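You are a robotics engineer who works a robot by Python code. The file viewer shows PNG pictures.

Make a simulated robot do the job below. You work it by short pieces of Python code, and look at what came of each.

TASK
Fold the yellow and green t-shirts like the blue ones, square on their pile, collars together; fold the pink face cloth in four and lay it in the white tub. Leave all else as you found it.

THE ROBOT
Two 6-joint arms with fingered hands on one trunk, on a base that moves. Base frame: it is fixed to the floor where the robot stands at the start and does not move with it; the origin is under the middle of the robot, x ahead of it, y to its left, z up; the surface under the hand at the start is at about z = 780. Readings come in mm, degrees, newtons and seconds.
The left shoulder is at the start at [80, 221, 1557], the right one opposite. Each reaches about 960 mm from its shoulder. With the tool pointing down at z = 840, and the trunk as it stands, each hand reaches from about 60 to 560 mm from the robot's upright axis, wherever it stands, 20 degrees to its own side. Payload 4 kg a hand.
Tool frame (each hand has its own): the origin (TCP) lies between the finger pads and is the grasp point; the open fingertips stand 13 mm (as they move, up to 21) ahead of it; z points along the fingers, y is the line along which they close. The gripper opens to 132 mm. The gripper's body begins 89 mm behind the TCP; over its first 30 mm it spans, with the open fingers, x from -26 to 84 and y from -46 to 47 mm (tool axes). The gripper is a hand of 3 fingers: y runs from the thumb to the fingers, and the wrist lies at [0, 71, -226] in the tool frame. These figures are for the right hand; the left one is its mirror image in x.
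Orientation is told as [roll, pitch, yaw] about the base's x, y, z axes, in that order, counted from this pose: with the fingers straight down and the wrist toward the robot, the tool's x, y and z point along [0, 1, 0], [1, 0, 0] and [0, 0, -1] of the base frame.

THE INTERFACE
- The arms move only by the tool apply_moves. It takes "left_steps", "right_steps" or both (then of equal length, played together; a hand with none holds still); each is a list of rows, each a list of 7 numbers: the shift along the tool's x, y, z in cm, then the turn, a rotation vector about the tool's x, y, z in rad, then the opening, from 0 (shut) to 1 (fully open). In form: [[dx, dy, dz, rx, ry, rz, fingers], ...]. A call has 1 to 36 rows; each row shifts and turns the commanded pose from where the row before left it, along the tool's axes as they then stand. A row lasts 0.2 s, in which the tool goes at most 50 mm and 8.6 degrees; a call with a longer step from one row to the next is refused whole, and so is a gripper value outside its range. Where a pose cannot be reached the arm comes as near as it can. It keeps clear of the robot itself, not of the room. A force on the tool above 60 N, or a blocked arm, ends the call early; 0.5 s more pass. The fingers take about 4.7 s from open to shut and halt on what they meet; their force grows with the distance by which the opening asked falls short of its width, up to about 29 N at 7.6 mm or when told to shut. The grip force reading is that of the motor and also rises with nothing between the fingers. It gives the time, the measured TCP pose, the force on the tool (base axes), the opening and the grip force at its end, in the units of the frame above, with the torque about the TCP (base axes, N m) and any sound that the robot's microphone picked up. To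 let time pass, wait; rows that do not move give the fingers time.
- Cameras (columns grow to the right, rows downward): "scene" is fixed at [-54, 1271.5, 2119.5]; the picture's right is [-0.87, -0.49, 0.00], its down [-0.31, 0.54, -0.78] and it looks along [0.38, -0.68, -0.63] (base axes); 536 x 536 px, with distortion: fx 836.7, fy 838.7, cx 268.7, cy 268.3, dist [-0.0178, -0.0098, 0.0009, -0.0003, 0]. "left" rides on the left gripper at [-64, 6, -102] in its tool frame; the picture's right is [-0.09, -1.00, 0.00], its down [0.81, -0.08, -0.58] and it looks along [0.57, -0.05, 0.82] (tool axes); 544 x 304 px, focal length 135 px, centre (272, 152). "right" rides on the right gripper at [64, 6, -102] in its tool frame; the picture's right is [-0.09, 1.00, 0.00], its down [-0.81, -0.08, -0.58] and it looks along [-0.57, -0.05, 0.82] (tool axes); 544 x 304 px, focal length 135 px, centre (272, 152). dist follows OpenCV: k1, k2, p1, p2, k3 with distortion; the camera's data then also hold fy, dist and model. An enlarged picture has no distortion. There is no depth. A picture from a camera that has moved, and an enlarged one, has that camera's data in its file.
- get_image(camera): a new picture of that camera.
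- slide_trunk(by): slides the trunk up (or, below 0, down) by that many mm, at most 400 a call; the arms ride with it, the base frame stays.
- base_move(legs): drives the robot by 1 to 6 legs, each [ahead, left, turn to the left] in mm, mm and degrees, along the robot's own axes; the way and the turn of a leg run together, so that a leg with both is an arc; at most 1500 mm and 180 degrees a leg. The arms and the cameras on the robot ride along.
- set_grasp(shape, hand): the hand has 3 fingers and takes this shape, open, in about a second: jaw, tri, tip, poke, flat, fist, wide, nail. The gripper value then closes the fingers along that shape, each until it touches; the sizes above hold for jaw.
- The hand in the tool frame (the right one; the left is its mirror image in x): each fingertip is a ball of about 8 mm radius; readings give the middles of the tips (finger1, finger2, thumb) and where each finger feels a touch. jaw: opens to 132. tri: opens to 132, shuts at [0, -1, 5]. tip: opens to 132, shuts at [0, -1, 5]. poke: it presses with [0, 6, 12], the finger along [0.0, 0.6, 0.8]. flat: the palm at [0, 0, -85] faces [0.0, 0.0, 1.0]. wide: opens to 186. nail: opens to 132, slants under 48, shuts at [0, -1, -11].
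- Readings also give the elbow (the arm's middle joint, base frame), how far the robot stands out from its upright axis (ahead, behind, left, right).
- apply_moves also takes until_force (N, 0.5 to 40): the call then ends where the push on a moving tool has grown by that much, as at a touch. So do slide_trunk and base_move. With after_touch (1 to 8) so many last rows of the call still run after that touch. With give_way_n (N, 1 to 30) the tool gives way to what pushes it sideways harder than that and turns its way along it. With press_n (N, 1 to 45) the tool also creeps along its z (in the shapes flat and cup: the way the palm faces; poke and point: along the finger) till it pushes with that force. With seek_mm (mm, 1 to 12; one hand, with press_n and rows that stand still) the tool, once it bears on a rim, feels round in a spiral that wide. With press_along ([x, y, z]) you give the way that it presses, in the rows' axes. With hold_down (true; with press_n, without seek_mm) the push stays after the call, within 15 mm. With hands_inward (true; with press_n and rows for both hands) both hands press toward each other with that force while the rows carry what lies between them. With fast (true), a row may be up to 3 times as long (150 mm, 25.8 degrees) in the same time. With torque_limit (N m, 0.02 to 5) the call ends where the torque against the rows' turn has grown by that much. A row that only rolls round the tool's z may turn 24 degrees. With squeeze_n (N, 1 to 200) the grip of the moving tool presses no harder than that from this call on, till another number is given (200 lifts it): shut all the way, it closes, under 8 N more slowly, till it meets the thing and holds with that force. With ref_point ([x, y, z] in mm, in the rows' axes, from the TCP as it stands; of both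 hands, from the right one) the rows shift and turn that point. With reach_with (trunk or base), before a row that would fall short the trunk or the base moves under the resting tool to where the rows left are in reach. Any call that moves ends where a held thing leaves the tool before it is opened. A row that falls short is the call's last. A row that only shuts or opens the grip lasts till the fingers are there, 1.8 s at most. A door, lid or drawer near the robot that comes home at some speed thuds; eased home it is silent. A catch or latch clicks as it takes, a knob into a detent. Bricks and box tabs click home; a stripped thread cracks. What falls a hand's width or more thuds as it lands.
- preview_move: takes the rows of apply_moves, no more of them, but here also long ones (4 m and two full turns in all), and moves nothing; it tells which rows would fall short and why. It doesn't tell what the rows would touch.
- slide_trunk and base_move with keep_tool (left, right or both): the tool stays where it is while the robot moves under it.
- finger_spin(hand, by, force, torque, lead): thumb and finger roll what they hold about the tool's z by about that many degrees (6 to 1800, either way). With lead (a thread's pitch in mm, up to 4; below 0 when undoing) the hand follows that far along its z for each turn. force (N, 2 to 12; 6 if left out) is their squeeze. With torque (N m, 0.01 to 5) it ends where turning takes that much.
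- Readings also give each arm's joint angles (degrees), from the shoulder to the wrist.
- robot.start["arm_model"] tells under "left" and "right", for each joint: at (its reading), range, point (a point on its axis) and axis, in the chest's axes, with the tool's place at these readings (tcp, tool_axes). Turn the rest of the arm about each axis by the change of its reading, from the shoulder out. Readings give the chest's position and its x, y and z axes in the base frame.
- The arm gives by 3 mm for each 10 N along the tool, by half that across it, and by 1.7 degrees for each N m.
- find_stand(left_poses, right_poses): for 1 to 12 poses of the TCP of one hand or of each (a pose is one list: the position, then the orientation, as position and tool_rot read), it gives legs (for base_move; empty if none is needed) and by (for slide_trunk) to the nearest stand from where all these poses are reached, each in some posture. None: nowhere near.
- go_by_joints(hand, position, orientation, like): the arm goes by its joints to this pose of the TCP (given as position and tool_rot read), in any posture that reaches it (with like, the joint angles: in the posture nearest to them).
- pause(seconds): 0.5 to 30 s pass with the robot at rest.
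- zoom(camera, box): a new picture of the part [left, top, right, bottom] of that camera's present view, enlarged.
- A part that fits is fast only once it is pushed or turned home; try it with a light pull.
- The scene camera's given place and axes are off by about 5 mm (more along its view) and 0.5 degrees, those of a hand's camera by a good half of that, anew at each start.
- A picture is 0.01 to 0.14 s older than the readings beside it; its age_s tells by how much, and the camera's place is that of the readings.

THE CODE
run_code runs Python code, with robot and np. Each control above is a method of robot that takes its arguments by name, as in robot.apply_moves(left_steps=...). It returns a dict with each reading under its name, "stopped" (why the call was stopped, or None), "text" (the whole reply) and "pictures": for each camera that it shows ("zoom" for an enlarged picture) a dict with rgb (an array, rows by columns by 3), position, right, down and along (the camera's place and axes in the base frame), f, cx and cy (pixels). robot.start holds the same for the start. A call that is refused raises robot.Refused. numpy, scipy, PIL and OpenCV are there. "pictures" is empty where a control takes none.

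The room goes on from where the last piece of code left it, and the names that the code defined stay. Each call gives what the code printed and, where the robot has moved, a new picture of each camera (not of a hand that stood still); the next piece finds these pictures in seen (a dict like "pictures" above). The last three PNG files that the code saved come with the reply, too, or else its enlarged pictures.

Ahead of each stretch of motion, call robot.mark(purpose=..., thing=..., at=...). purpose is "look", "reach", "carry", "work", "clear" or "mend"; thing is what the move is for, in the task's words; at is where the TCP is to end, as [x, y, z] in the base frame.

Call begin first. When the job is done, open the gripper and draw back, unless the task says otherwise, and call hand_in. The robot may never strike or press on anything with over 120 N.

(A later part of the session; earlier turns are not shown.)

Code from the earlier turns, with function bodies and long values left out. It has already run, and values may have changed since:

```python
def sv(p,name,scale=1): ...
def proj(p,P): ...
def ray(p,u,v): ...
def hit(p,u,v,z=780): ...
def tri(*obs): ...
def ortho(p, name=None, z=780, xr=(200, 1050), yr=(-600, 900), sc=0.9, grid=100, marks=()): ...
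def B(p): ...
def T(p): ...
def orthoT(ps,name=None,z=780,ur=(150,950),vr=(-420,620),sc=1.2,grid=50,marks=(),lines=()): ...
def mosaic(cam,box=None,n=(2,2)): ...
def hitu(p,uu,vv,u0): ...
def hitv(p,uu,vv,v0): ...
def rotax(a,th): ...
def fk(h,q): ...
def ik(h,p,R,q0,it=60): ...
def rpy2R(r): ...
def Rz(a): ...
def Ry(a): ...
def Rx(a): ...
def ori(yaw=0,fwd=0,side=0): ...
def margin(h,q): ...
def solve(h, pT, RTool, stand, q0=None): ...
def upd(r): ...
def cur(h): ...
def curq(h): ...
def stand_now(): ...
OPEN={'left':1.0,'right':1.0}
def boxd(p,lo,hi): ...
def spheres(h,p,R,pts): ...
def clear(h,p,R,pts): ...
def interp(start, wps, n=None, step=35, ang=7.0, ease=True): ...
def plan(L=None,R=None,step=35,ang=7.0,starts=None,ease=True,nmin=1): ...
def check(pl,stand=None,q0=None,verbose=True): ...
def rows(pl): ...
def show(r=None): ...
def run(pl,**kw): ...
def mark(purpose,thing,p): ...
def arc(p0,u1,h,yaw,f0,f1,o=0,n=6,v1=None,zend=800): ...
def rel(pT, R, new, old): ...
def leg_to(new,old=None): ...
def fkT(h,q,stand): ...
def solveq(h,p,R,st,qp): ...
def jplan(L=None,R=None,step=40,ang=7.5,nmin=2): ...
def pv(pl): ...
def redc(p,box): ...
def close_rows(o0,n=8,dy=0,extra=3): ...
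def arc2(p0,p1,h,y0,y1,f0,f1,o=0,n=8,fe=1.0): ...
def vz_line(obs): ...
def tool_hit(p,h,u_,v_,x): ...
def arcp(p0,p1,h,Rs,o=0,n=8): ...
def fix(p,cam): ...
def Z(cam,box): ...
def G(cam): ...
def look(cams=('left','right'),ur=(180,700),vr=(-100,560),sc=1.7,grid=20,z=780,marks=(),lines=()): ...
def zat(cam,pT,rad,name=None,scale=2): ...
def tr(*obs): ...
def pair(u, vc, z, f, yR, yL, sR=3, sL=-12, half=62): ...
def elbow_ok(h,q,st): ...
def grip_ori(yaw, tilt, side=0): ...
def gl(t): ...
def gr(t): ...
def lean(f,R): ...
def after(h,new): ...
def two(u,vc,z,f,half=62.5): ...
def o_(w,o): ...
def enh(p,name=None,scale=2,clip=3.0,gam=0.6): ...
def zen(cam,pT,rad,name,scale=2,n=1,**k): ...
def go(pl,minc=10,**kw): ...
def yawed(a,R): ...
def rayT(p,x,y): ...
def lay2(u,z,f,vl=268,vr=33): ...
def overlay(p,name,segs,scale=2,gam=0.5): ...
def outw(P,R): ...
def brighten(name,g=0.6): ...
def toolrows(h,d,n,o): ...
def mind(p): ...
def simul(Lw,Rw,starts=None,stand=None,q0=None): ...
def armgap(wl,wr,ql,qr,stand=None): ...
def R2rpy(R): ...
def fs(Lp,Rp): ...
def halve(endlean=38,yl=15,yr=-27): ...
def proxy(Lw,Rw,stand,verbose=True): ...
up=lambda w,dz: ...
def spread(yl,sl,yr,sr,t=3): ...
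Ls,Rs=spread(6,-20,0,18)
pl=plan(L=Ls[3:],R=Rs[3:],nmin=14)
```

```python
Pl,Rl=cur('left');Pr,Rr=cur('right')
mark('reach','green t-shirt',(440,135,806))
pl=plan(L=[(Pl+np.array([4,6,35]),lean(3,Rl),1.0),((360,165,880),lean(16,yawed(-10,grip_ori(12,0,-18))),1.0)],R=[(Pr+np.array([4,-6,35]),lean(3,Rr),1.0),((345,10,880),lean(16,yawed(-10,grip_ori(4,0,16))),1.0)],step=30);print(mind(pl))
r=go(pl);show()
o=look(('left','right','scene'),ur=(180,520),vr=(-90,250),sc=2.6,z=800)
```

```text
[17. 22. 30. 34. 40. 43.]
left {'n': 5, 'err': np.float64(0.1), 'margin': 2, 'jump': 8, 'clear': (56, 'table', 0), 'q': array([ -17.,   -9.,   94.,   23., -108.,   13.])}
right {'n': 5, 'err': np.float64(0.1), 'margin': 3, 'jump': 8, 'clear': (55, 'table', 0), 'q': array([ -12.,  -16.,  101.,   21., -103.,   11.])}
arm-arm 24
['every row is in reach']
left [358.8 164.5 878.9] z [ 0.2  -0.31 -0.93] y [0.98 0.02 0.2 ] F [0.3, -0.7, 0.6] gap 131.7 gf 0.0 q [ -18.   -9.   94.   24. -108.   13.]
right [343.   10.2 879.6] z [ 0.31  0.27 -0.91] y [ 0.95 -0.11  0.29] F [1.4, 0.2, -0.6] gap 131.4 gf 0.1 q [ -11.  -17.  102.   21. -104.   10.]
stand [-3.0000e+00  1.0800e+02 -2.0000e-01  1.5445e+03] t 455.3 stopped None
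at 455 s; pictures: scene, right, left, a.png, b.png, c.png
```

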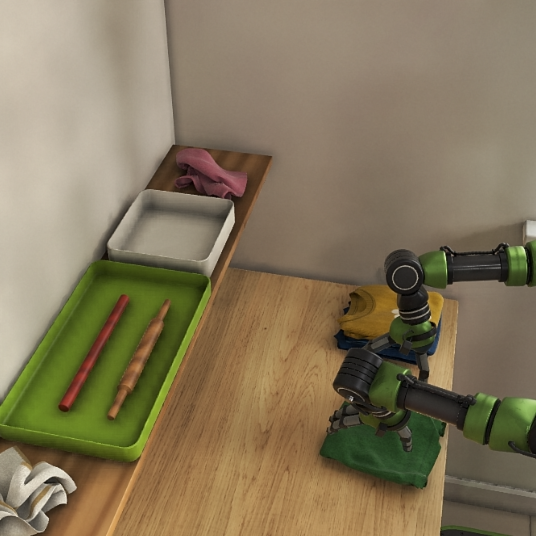

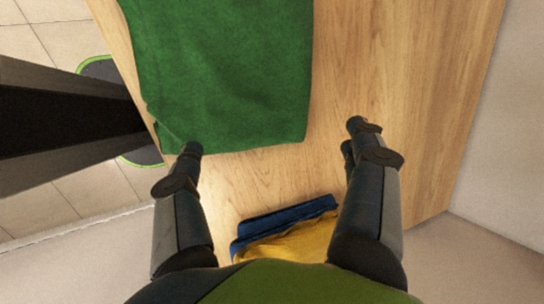

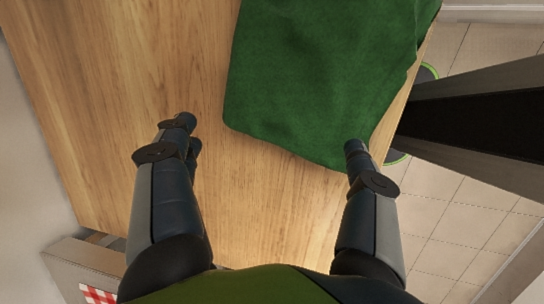

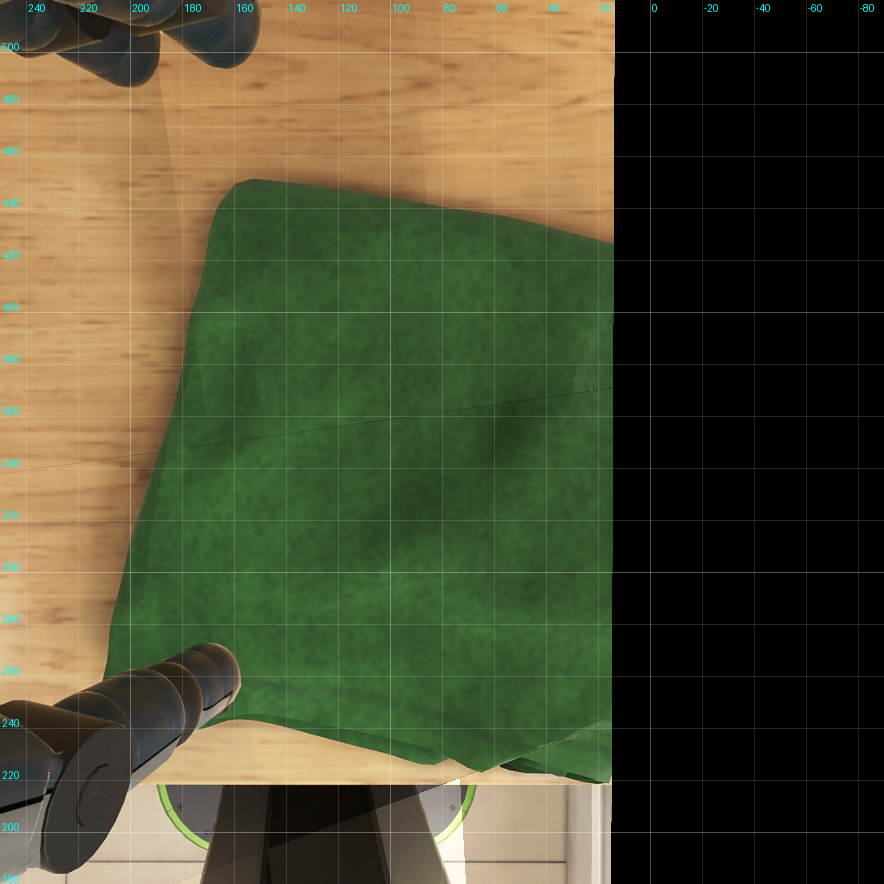

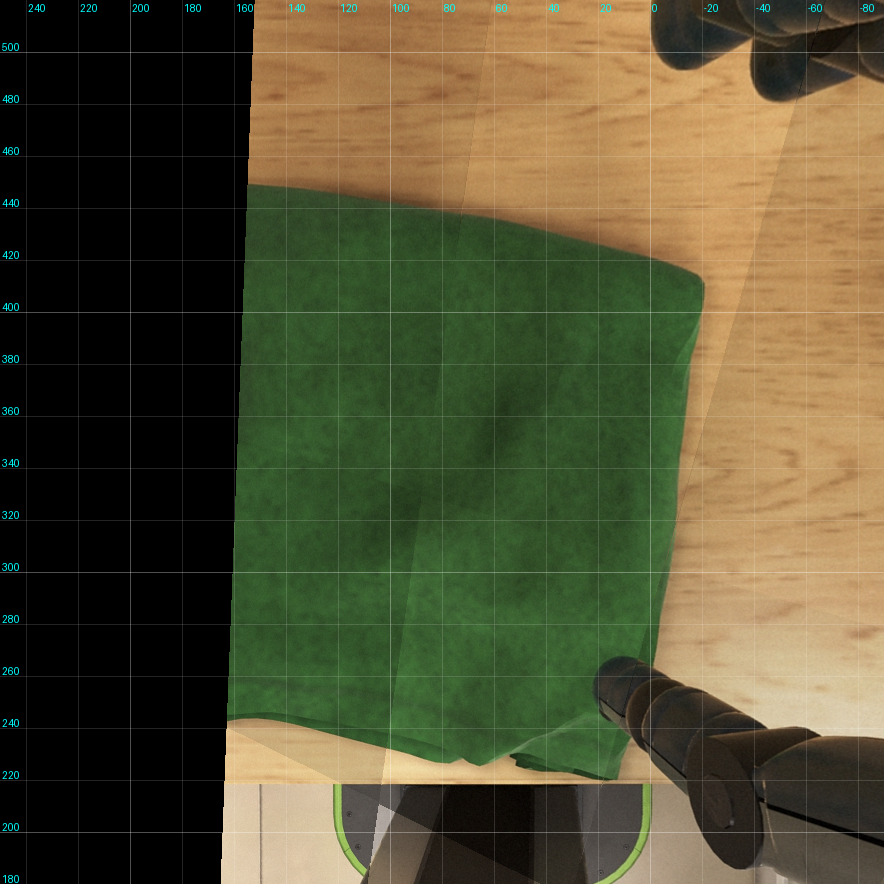

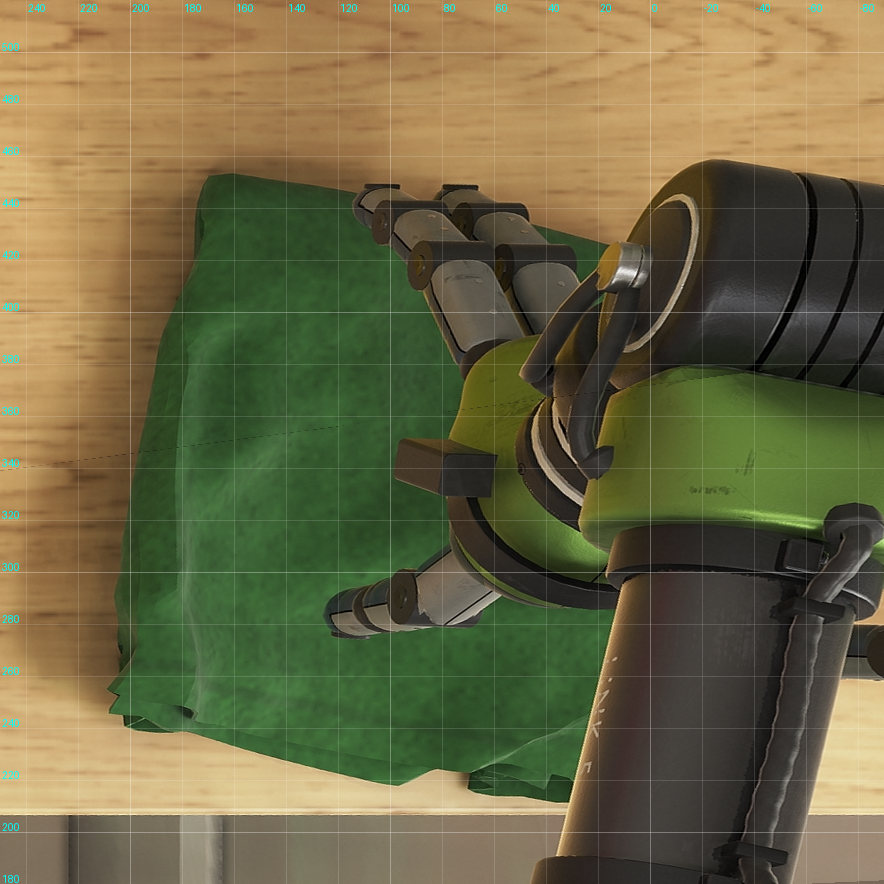

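```python
AX=-10.5
GL=yawed(AX,gl(7));GR=yawed(AX,gr(8))
Lw=[((420,142,855),lean(10,GL),0.5),((440,135,825),lean(2,GL),0.38),((440,135,806),GL,0.38)]
Rw=[((396,12,855),lean(10,GR),0.5),((415,14,825),lean(2,GR),0.38),((415,14,806),GR,0.38)]
pl,rs=simul(Lw,Rw)
print(mind(pl))
z2=zen('scene',(365,-235,830),150,'c.png',2,n=2)
o=look(('scene',),ur=(200,540),vr=(-400,-60),sc=2.6,z=845)
```

```text
left {'n': 7, 'err': np.float64(3.5), 'margin': 0, 'jump': 28, 'clear': (55, 'table', 7), 'q': array([-15.,  41.,   2.,  29., -90.,   8.])}
right {'n': 7, 'err': np.float64(8.2), 'margin': 0, 'jump': 12, 'clear': (57, 'table', 7), 'q': array([ -15.,   19.,   45.,   13., -110.,    8.])}
arm-arm 12
mind 19.0
[42. 36. 26. 20. 20. 19. 19. 19.]
at 455 s; pictures: c.png, a.png
```

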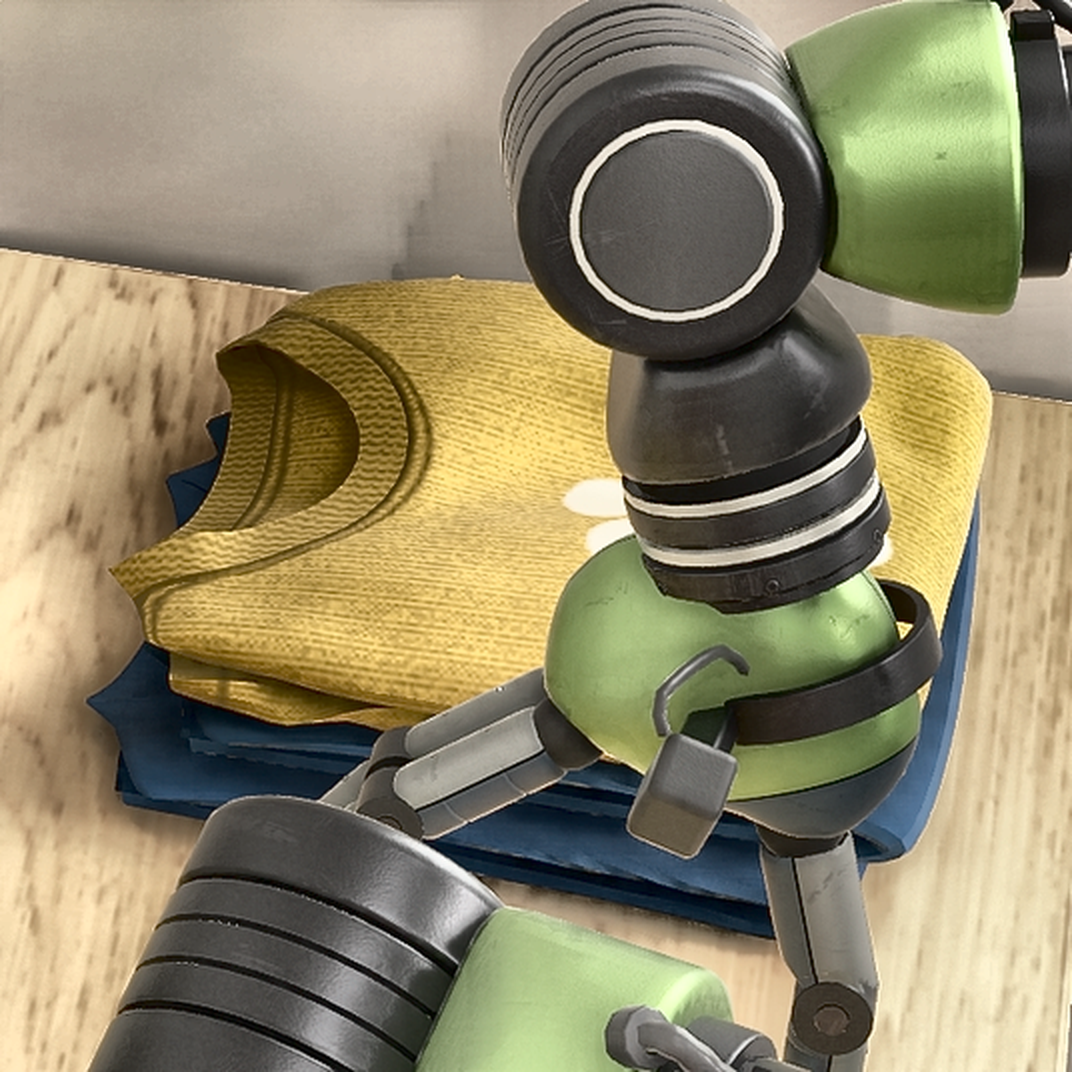

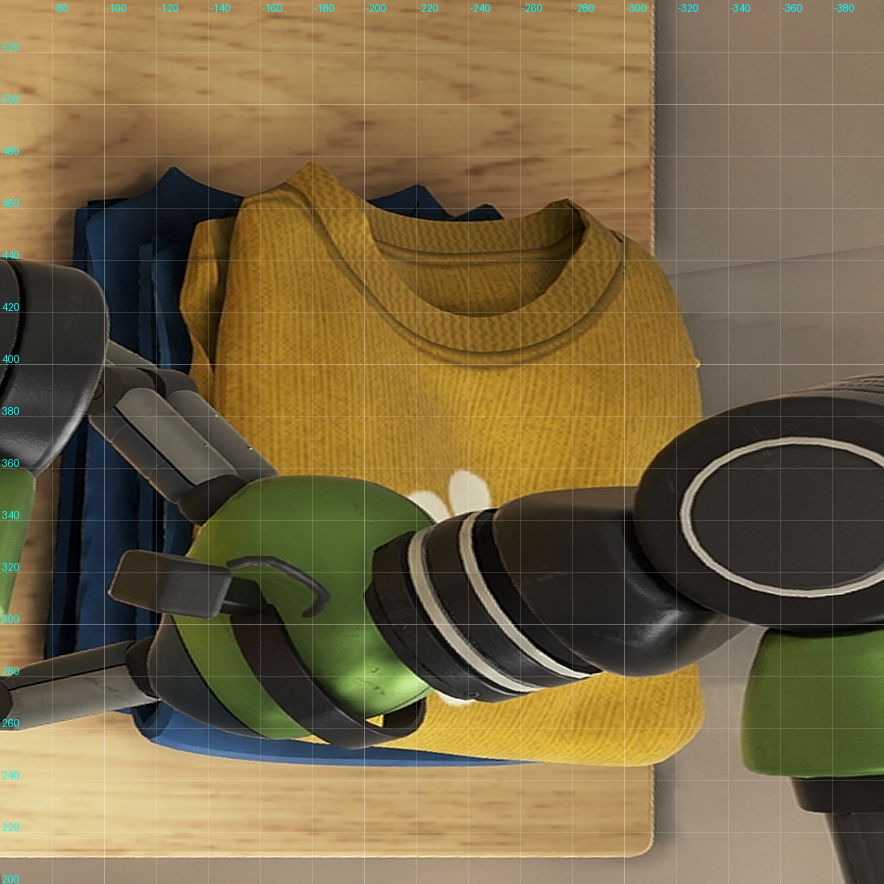

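```python
qL=curq('left');qR=curq('right')
for S in ((22,95,0,1544.5),(22,95,0,1562),(20,80,0,1562),(30,100,-5,1562),(15,90,-5,1562),(15,90,-5,1544.5),(10,80,-8,1560)):
    out=[]
    for h,p,R,q in (('left',(440,135,798),GL,qL),('right',(415,14,798),GR,qR),('left',(440,135,825),lean(5,GL),qL),('right',(415,14,825),lean(5,GR),qR)):
        a=solve(h,np.array(p,float),R,S,q);out.append((float(round(a[1],1)),round(a[0][2]),round(a[0][4])))
    print(S,out)
```

```text
(22, 95, 0, 1544.5) [(0.0, 29, -101), (0.1, 49, -109), (0.0, 53, -108), (0.1, 65, -113)]
(22, 95, 0, 1562) [(80.2, 11, -92), (0.0, 42, -105), (0.0, 47, -104), (0.0, 60, -110)]
(20, 80, 0, 1562) [(8.0, 11, -93), (0.0, 39, -103), (0.0, 47, -105), (0.0, 58, -109)]
(30, 100, -5, 1562) [(0.0, 32, -100), (0.0, 37, -103), (0.0, 55, -106), (0.0, 57, -109)]
(15, 90, -5, 1562) [(0.0, 23, -97), (0.0, 27, -99), (0.0, 51, -106), (0.0, 52, -108)]
(15, 90, -5, 1544.5) [(0.0, 37, -105), (0.0, 39, -106), (0.1, 58, -110), (0.0, 58, -111)]
(10, 80, -8, 1560) [(0.0, 32, -102), (5.9, 8, -90), (0.0, 55, -108), (0.1, 47, -106)]
at 455 s; pictures: none, as the robot has not moved
```

```python
r=upd(robot.base_move(legs=[leg_to((17,90,-5))]));show()
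Lw=[((425,132,850),lean(11,GL),0.5),((440,135,824),lean(4,GL),0.38),((440,135,807),GL,0.38)]
Rw=[((400,0,850),lean(11,GR),0.5),((415,14,824),lean(4,GR),0.38),((415,14,807),GR,0.38)]
pl,rs=simul(Lw,Rw);print(mind(pl))
o=look(('left','right'),ur=(180,520),vr=(-90,250),sc=2.6,z=800,marks=())
```

```text
left [381.1 117.2 879. ] z [ 0.17 -0.32 -0.93] y [ 0.98 -0.06  0.2 ] F [0.6, -0.6, 0.6] gap 131.7 gf 0.0 q [ -18.   -9.   94.   24. -108.   13.]
right [353.3 -35.6 880.3] z [ 0.33  0.24 -0.91] y [ 0.94 -0.19  0.29] F [0.6, -0.3, -1.2] gap 131.4 gf 0.0 q [ -11.  -17.  102.   21. -104.   10.]
stand [  16.8   92.5   -4.5 1544.5] t 457.2 stopped None
left {'n': 7, 'err': np.float64(0.1), 'margin': 4, 'jump': 14, 'clear': (56, 'table', 7), 'q': array([  -9.,   20.,   42.,   29., -107.,   16.])}
right {'n': 7, 'err': np.float64(0.1), 'margin': 1, 'jump': 13, 'clear': (58, 'table', 7), 'q': array([ -22.,   20.,   45.,   15., -109.,   10.])}
arm-arm 12
mind 19.0
[43. 37. 29. 23. 22. 20. 19. 19.]
at 457 s; pictures: scene, right, left, a.png, b.png
```

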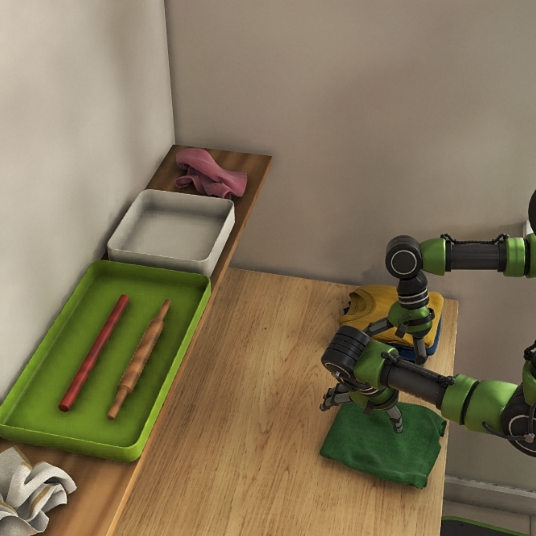

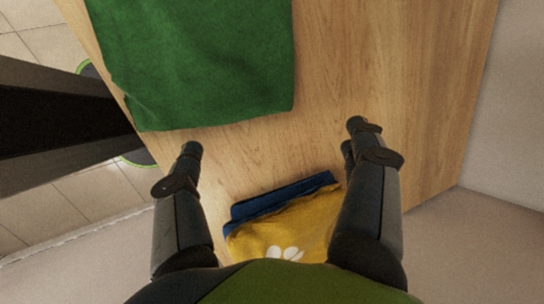

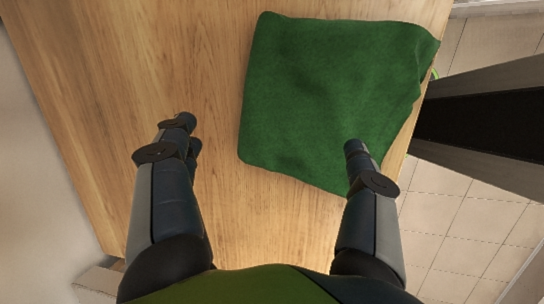

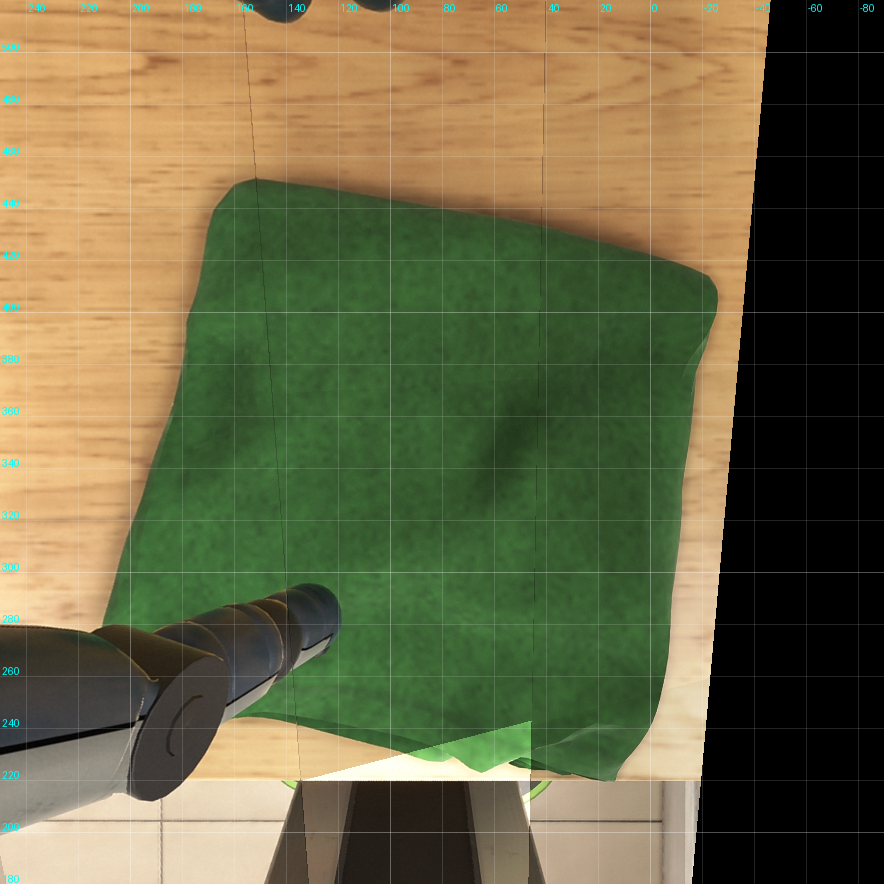

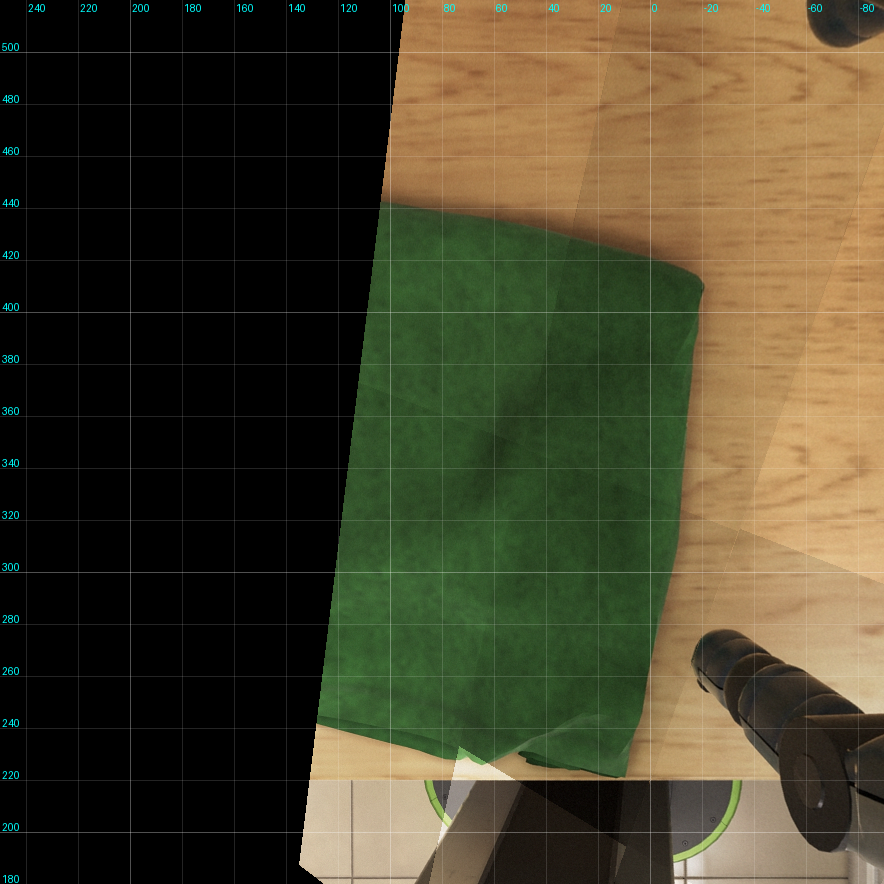

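```python
r=go(pl);show()
z1=zen('left',(440,130,795),70,'a.png',2,n=2)
z3=zen('right',(415,15,795),70,'b.png',2,n=2)
```

```text
left {'n': 7, 'err': np.float64(0.1), 'margin': 4, 'jump': 14, 'clear': (56, 'table', 7), 'q': array([  -9.,   20.,   42.,   29., -107.,   16.])}
right {'n': 7, 'err': np.float64(0.1), 'margin': 1, 'jump': 13, 'clear': (58, 'table', 7), 'q': array([ -22.,   20.,   45.,   15., -109.,   10.])}
arm-arm 12
['every row is in reach']
left [440.2 134.9 806.5] z [-0.16 -0.26 -0.95] y [ 0.97  0.15 -0.21] F [1.3, -1.7, 1.0] gap 50.7 gf 0.1 q [  -9.   18.   44.   29. -108.   16.]
right [415.7  14.  807.6] z [-0.12  0.09 -0.99] y [ 0.99  0.07 -0.12] F [-0.1, -0.7, 0.5] gap 49.2 gf 0.0 q [ -22.   19.   46.   14. -110.   10.]
stand [  16.8   92.5   -4.5 1544.5] t 460.1 stopped None
at 460 s; pictures: scene, right, left, a.png, b.png
```

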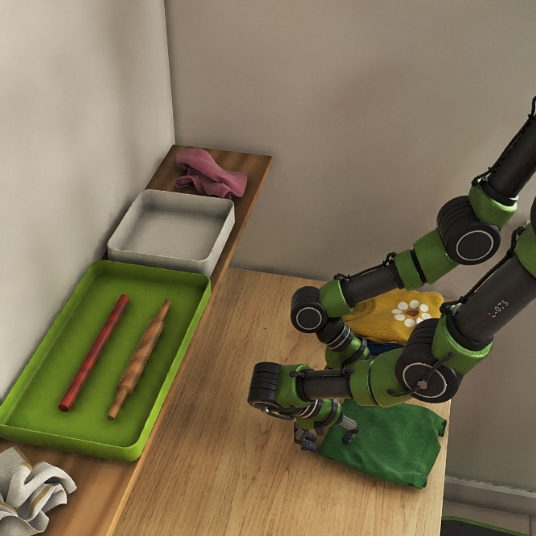

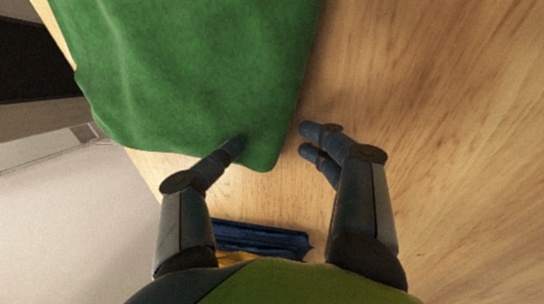

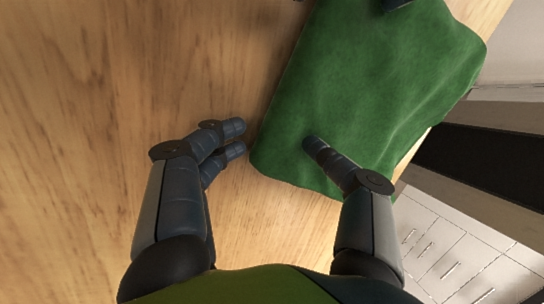

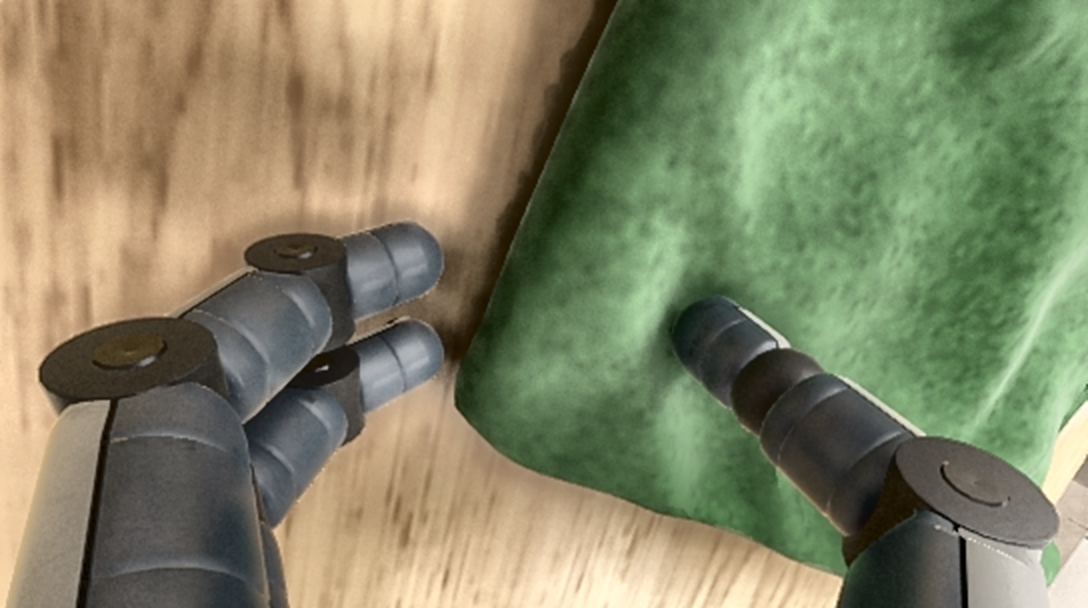

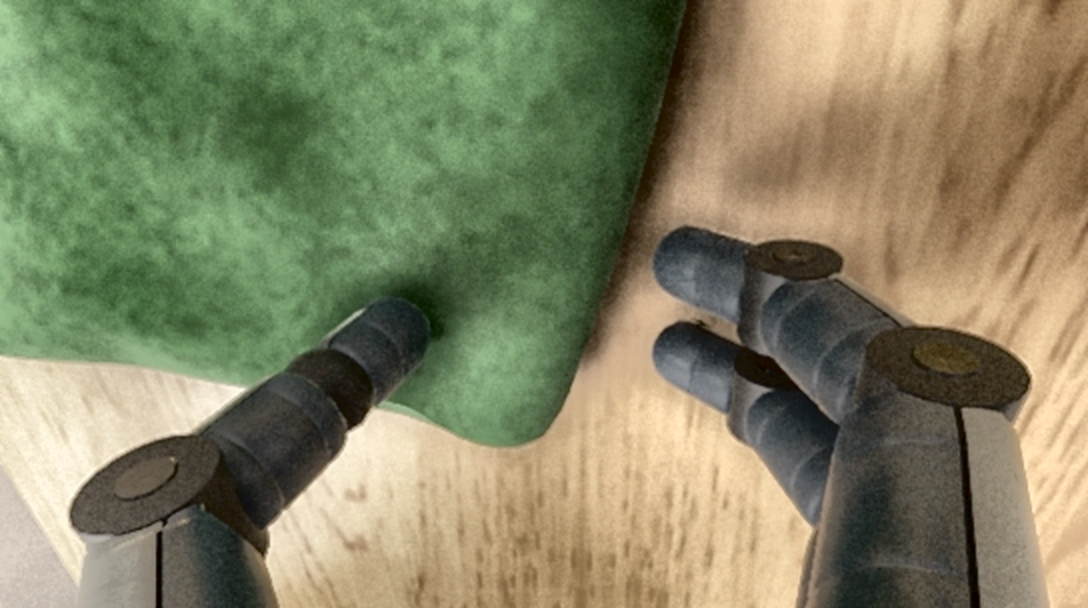

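```python
L=[[0,0,0,0,0,0,.38]]*5+close_rows(.38,10,-6)
r=upd(robot.apply_moves(left_steps=L,right_steps=L,press_n=7));OPEN['left']=OPEN['right']=0;show()
z1=zen('left',(435,130,795),70,'a.png',2,n=2)
z3=zen('right',(410,15,795),70,'b.png',2,n=2)
```

```text
left [433.5 130.4 797.7] z [-0.16 -0.26 -0.95] y [ 0.97  0.15 -0.21] F [1.7, -1.2, 6.2] gap 14.4 gf 28.8 q [ -10.   19.   42.   29. -105.   16.]
right [409.2  14.6 795.9] z [-0.12  0.1  -0.99] y [ 0.99  0.07 -0.12] F [0.4, 0.0, 6.8] gap 14.1 gf 29.1 q [ -22.   19.   43.   14. -107.   10.]
stand [  16.8   92.5   -4.5 1544.5] t 468.6 stopped None
at 469 s; pictures: scene, right, left, a.png, b.png
```

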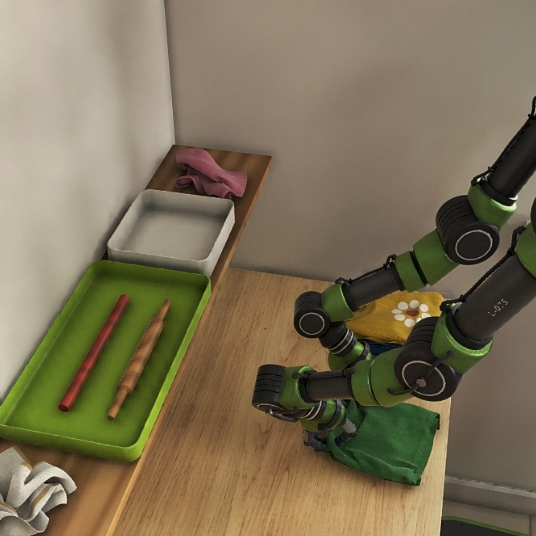

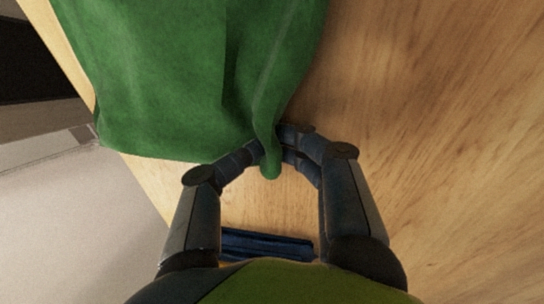

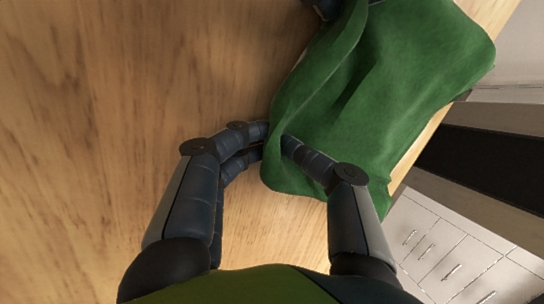

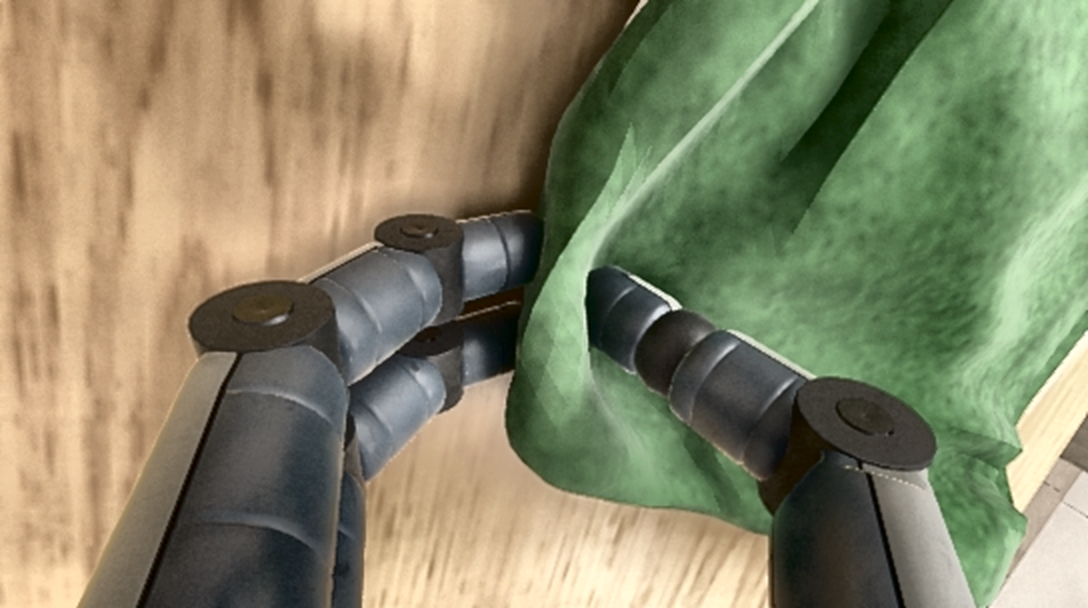

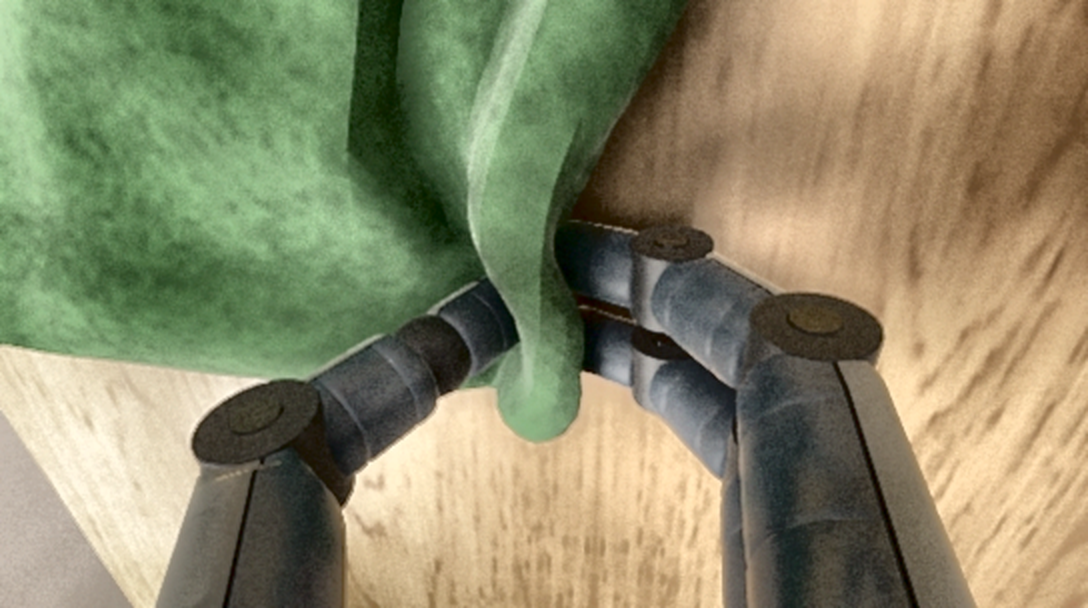

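```python
def pair(u,vc,z,f,ax=0,half=61):
    d=Rz(ax)@np.array([0,half,0.]);c=np.array([u,vc,z],float)
    return (c+d,yawed(ax,lean(f,gl(0))),0),(c-d,yawed(ax,lean(f,gr(-1))),0)
def planp(W,starts=None,**k):
    return plan(L=[w[0] for w in W],R=[w[1] for w in W],starts=starts,**k)
def ride(w,S0,S1):
    R=Rz(S1[2]-S0[2]);p=R@(np.array(w[0],float)-[S0[0],S0[1],S0[3]])+[S1[0],S1[1],S1[3]];return (p,R@w[1],w[2])
W1=[pair(418,72,835,6,-11,59.5),pair(408,66,920,24,-8,60),pair(415,50,1010,40,-2),pair(445,25,1078,50,5)]
p1=planp(W1,step=35);rs=check(p1);print(mind(p1).min())
S0=stand_now();S4=(-40,-22,-12,S0[3])
st={'left':ride(W1[-1][0],S0,S4),'right':ride(W1[-1][1],S0,S4)};print(st['left'][0],st['right'][0])
W2=[pair(470,-225,1072,50),pair(482,-238,1050,50),pair(420,-238,1000,54),pair(340,-238,930,59),pair(281,-238,880,62)]
p2=planp(W2,starts=st,step=35);rs2=check(p2,stand=S4,q0={h:rs[h]['q'] for h in ('left','right')});print(mind(p2).min())
```

```text
left {'n': 11, 'err': np.float64(0.2), 'margin': 8, 'jump': 15, 'clear': (47, 'table', 0), 'q': array([-33., -19., 130.,  13., -88.,  50.])}
right {'n': 11, 'err': np.float64(0.1), 'margin': 7, 'jump': 15, 'clear': (47, 'table', 0), 'q': array([ -23.,  -18.,  130.,   -7., -102.,   -3.])}
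arm-arm 9
15.0
[ 378.40518829  -83.92130654 1078.        ] [ 373.08362303 -205.80518957 1078.        ]
left {'n': 13, 'err': np.float64(0.0), 'margin': 17, 'jump': 9, 'clear': (20, 'pile', 13), 'q': array([-70., -12.,  86., -21., -47.,  96.])}
right {'n': 13, 'err': np.float64(0.1), 'margin': 13, 'jump': 8, 'clear': (20, 'pile', 13), 'q': array([ 12., -33., 100.,   8., -44., -42.])}
arm-arm 12
20.0
at 469 s; pictures: none, as the robot has not moved
```

```python
mark('carry','green t-shirt',(281,-177,880))
r=go(p1);show()
z2=zen('scene',(440,25,960),170,'c.png',2,n=2)
```

```text
left {'n': 11, 'err': np.float64(0.2), 'margin': 8, 'jump': 15, 'clear': (47, 'table', 0), 'q': array([-33., -19., 130.,  13., -88.,  50.])}
right {'n': 11, 'err': np.float64(0.1), 'margin': 7, 'jump': 15, 'clear': (47, 'table', 0), 'q': array([ -23.,  -18.,  130.,   -7., -102.,   -3.])}
arm-arm 9
['every row is in reach']
left [ 438.7   84.9 1075.9] z [ 0.76 -0.17 -0.63] y [0.63 0.42 0.65] F [-0.2, -0.6, -0.2] gap 12.0 gf 13.1 q [-34. -19. 130.  12. -88.  51.]
right [ 448.2  -35.5 1076.4] z [ 0.76  0.17 -0.63] y [0.57 0.29 0.77] F [1.5, -0.5, -2.1] gap 13.5 gf 28.8 q [ -23.  -18.  131.   -7. -102.   -3.]
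stand [  16.8   92.5   -4.5 1544.5] t 471.4 stopped None
at 472 s; pictures: scene, right, left, c.png
```

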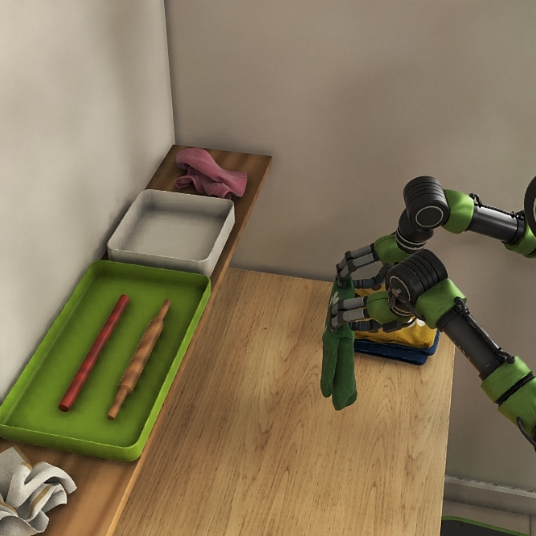

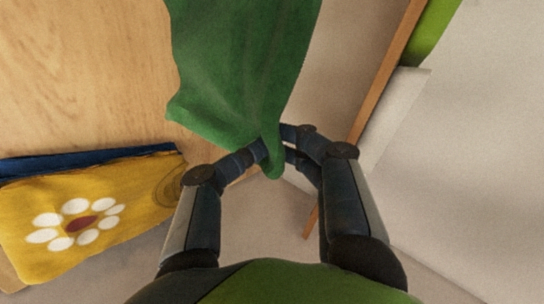

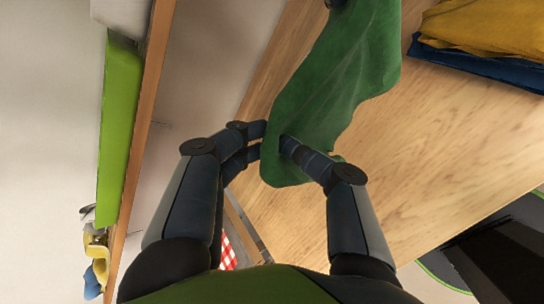

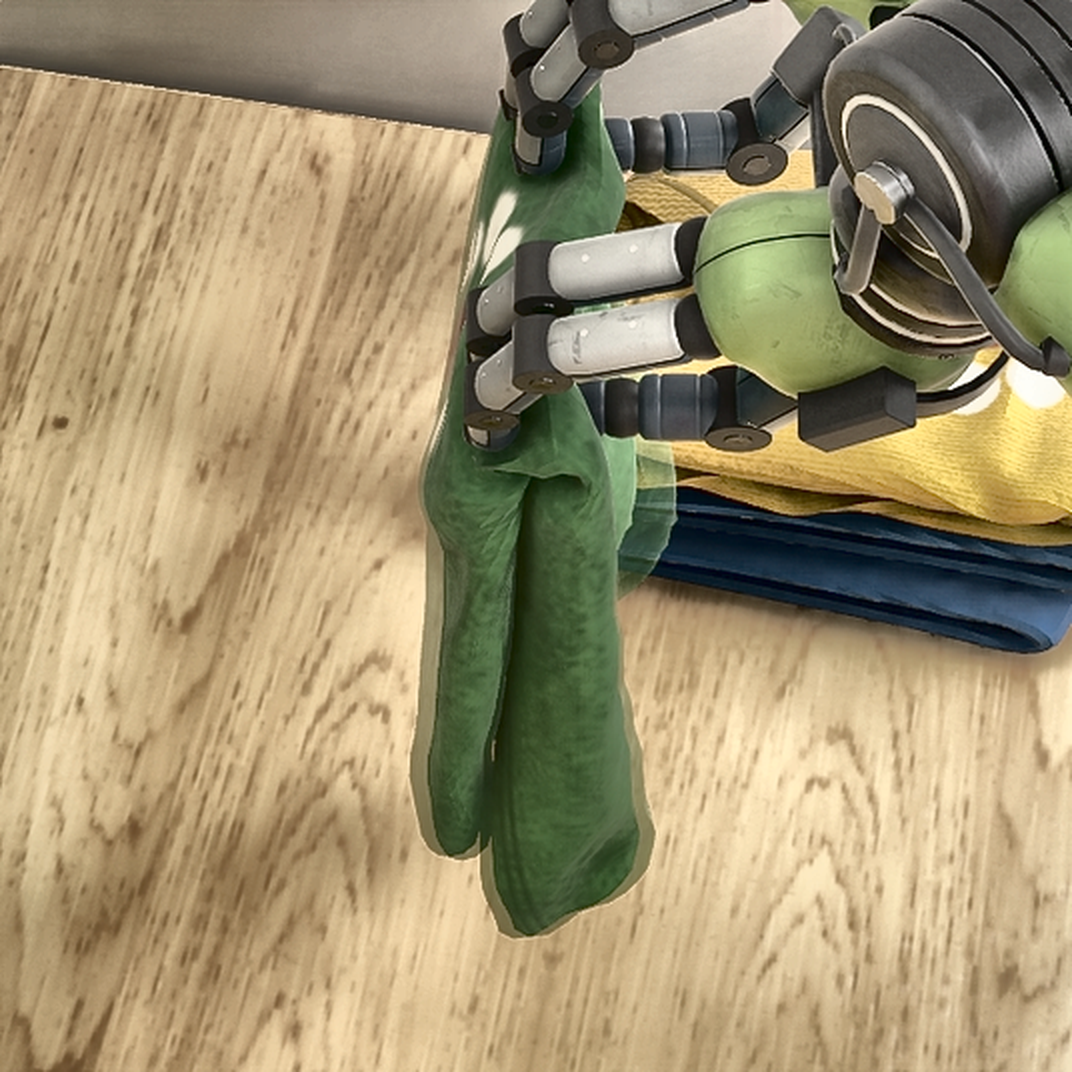

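```python
z2=zen('scene',(440,25,940),150,'c.png',2,n=1)
z1=zen('left',(440,20,900),130,'a.png',2,n=1)
z3=zen('right',(420,-120,860),170,'b.png',2,n=1)
```

```text
at 474 s; pictures: c.png, a.png, b.png
```

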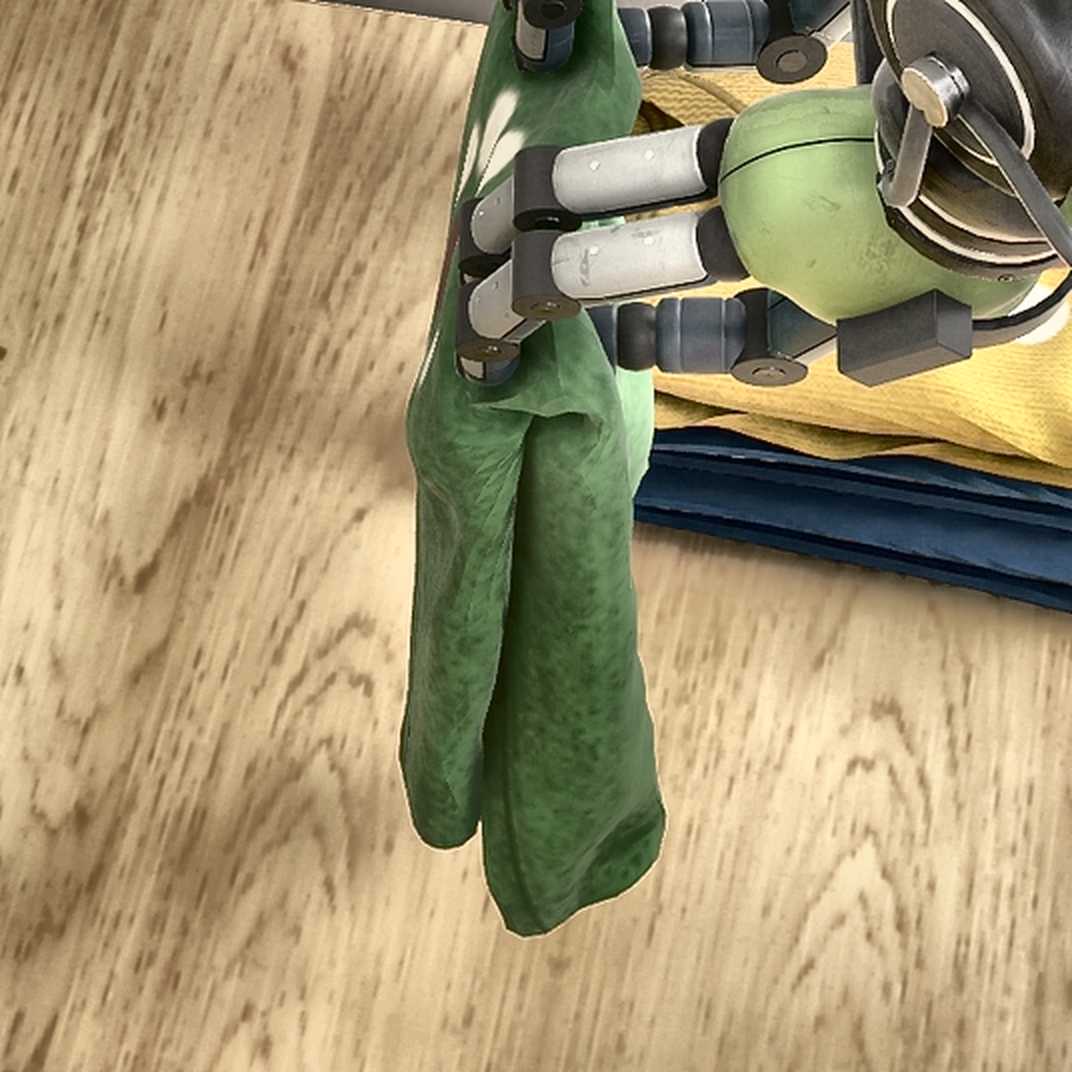

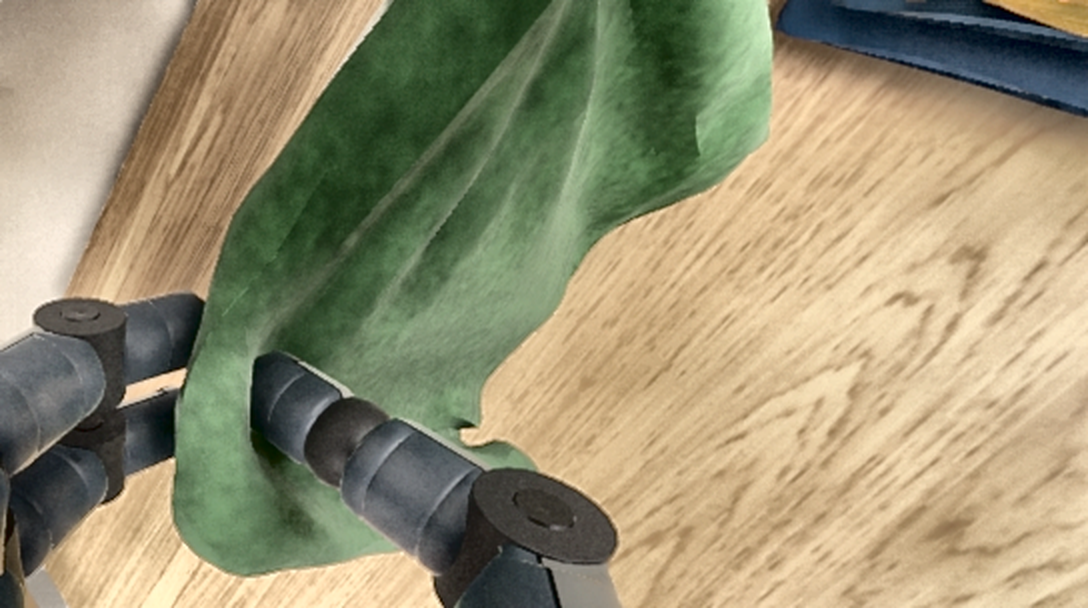

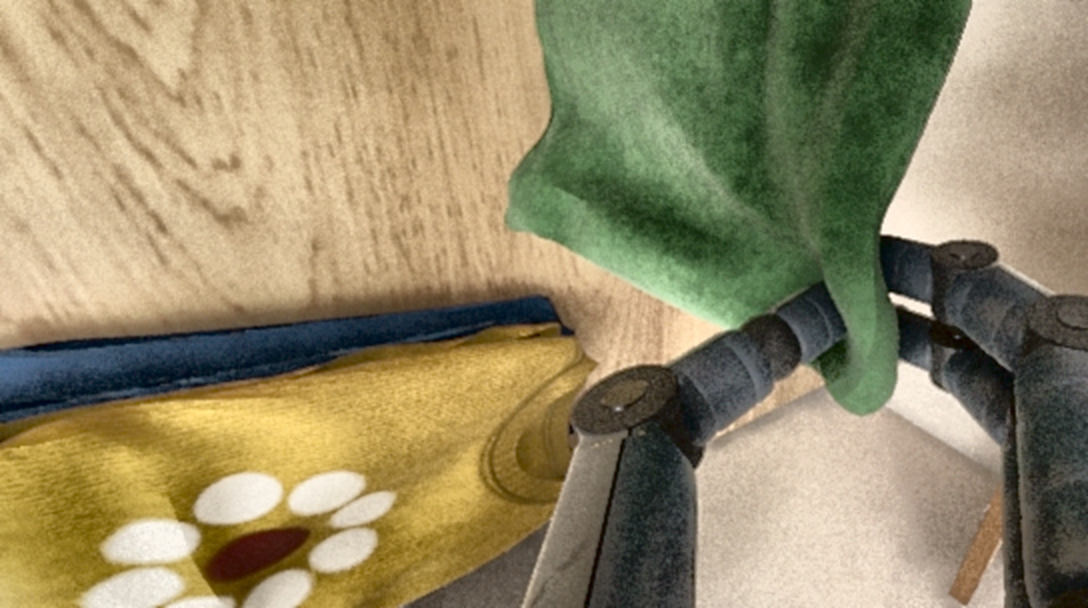

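```python
for nm,(x,y) in dict(shoulder=(445,848),flap=(525,935),flap2=(640,880),hemcorner=(663,815)).items():
    print(nm,[np.round(T(hit(z2,x/2,y/2,z))) for z in (880,895,910)])
for nm,(x,y) in dict(flapL=(535,468),notch=(465,428),mid=(600,240),rc=(765,145)).items():
    print(nm,[np.round(T(hit(z1,x/2,y/2,z))) for z in (880,895)])
for nm,(x,y) in dict(rc=(508,228),rc2=(510,180),r3=(550,110)).items():
    print(nm,[np.round(T(hit(z3,x/2,y/2,z))) for z in (880,895)])
print('yellow flower',np.round(T(hit(z3,257/2,555/2,850))))
```

```text
shoulder [array([452.,  91., 880.]), array([451., 105., 895.]), array([449., 118., 910.])]
flap [array([426., 118., 880.]), array([424., 131., 895.]), array([423., 145., 910.])]
flap2 [array([398.,  90., 880.]), array([397., 104., 895.]), array([396., 118., 910.])]
hemcorner [array([395.,  65., 880.]), array([394.,  79., 895.]), array([393.,  93., 910.])]
flapL [array([404.,  80., 880.]), array([402.,  78., 895.])]
notch [array([439.,  83., 880.]), array([436.,  82., 895.])]
mid [array([446., -16., 880.]), array([442., -12., 895.])]
rc [array([420., -68., 880.]), array([417., -62., 895.])]
rc [array([425., -70., 880.]), array([421., -65., 895.])]
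rc2 [array([428., -46., 880.]), array([424., -43., 895.])]
r3 [array([448., -13., 880.]), array([442., -11., 895.])]
yellow flower [ 315. -238.  850.]
at 474 s; pictures: none, as the robot has not moved
```

```python
z1=zen('left',(420,90,885),55,'a.png',2,n=3)
z2=zen('scene',(425,105,930),75,'c.png',2,n=3)
print(np.round(T(z1['position'])),np.round(T(z3['position'])))
```

```text
[ 375.   48. 1170.] [ 354.    9. 1136.]
at 474 s; pictures: a.png, c.png
```

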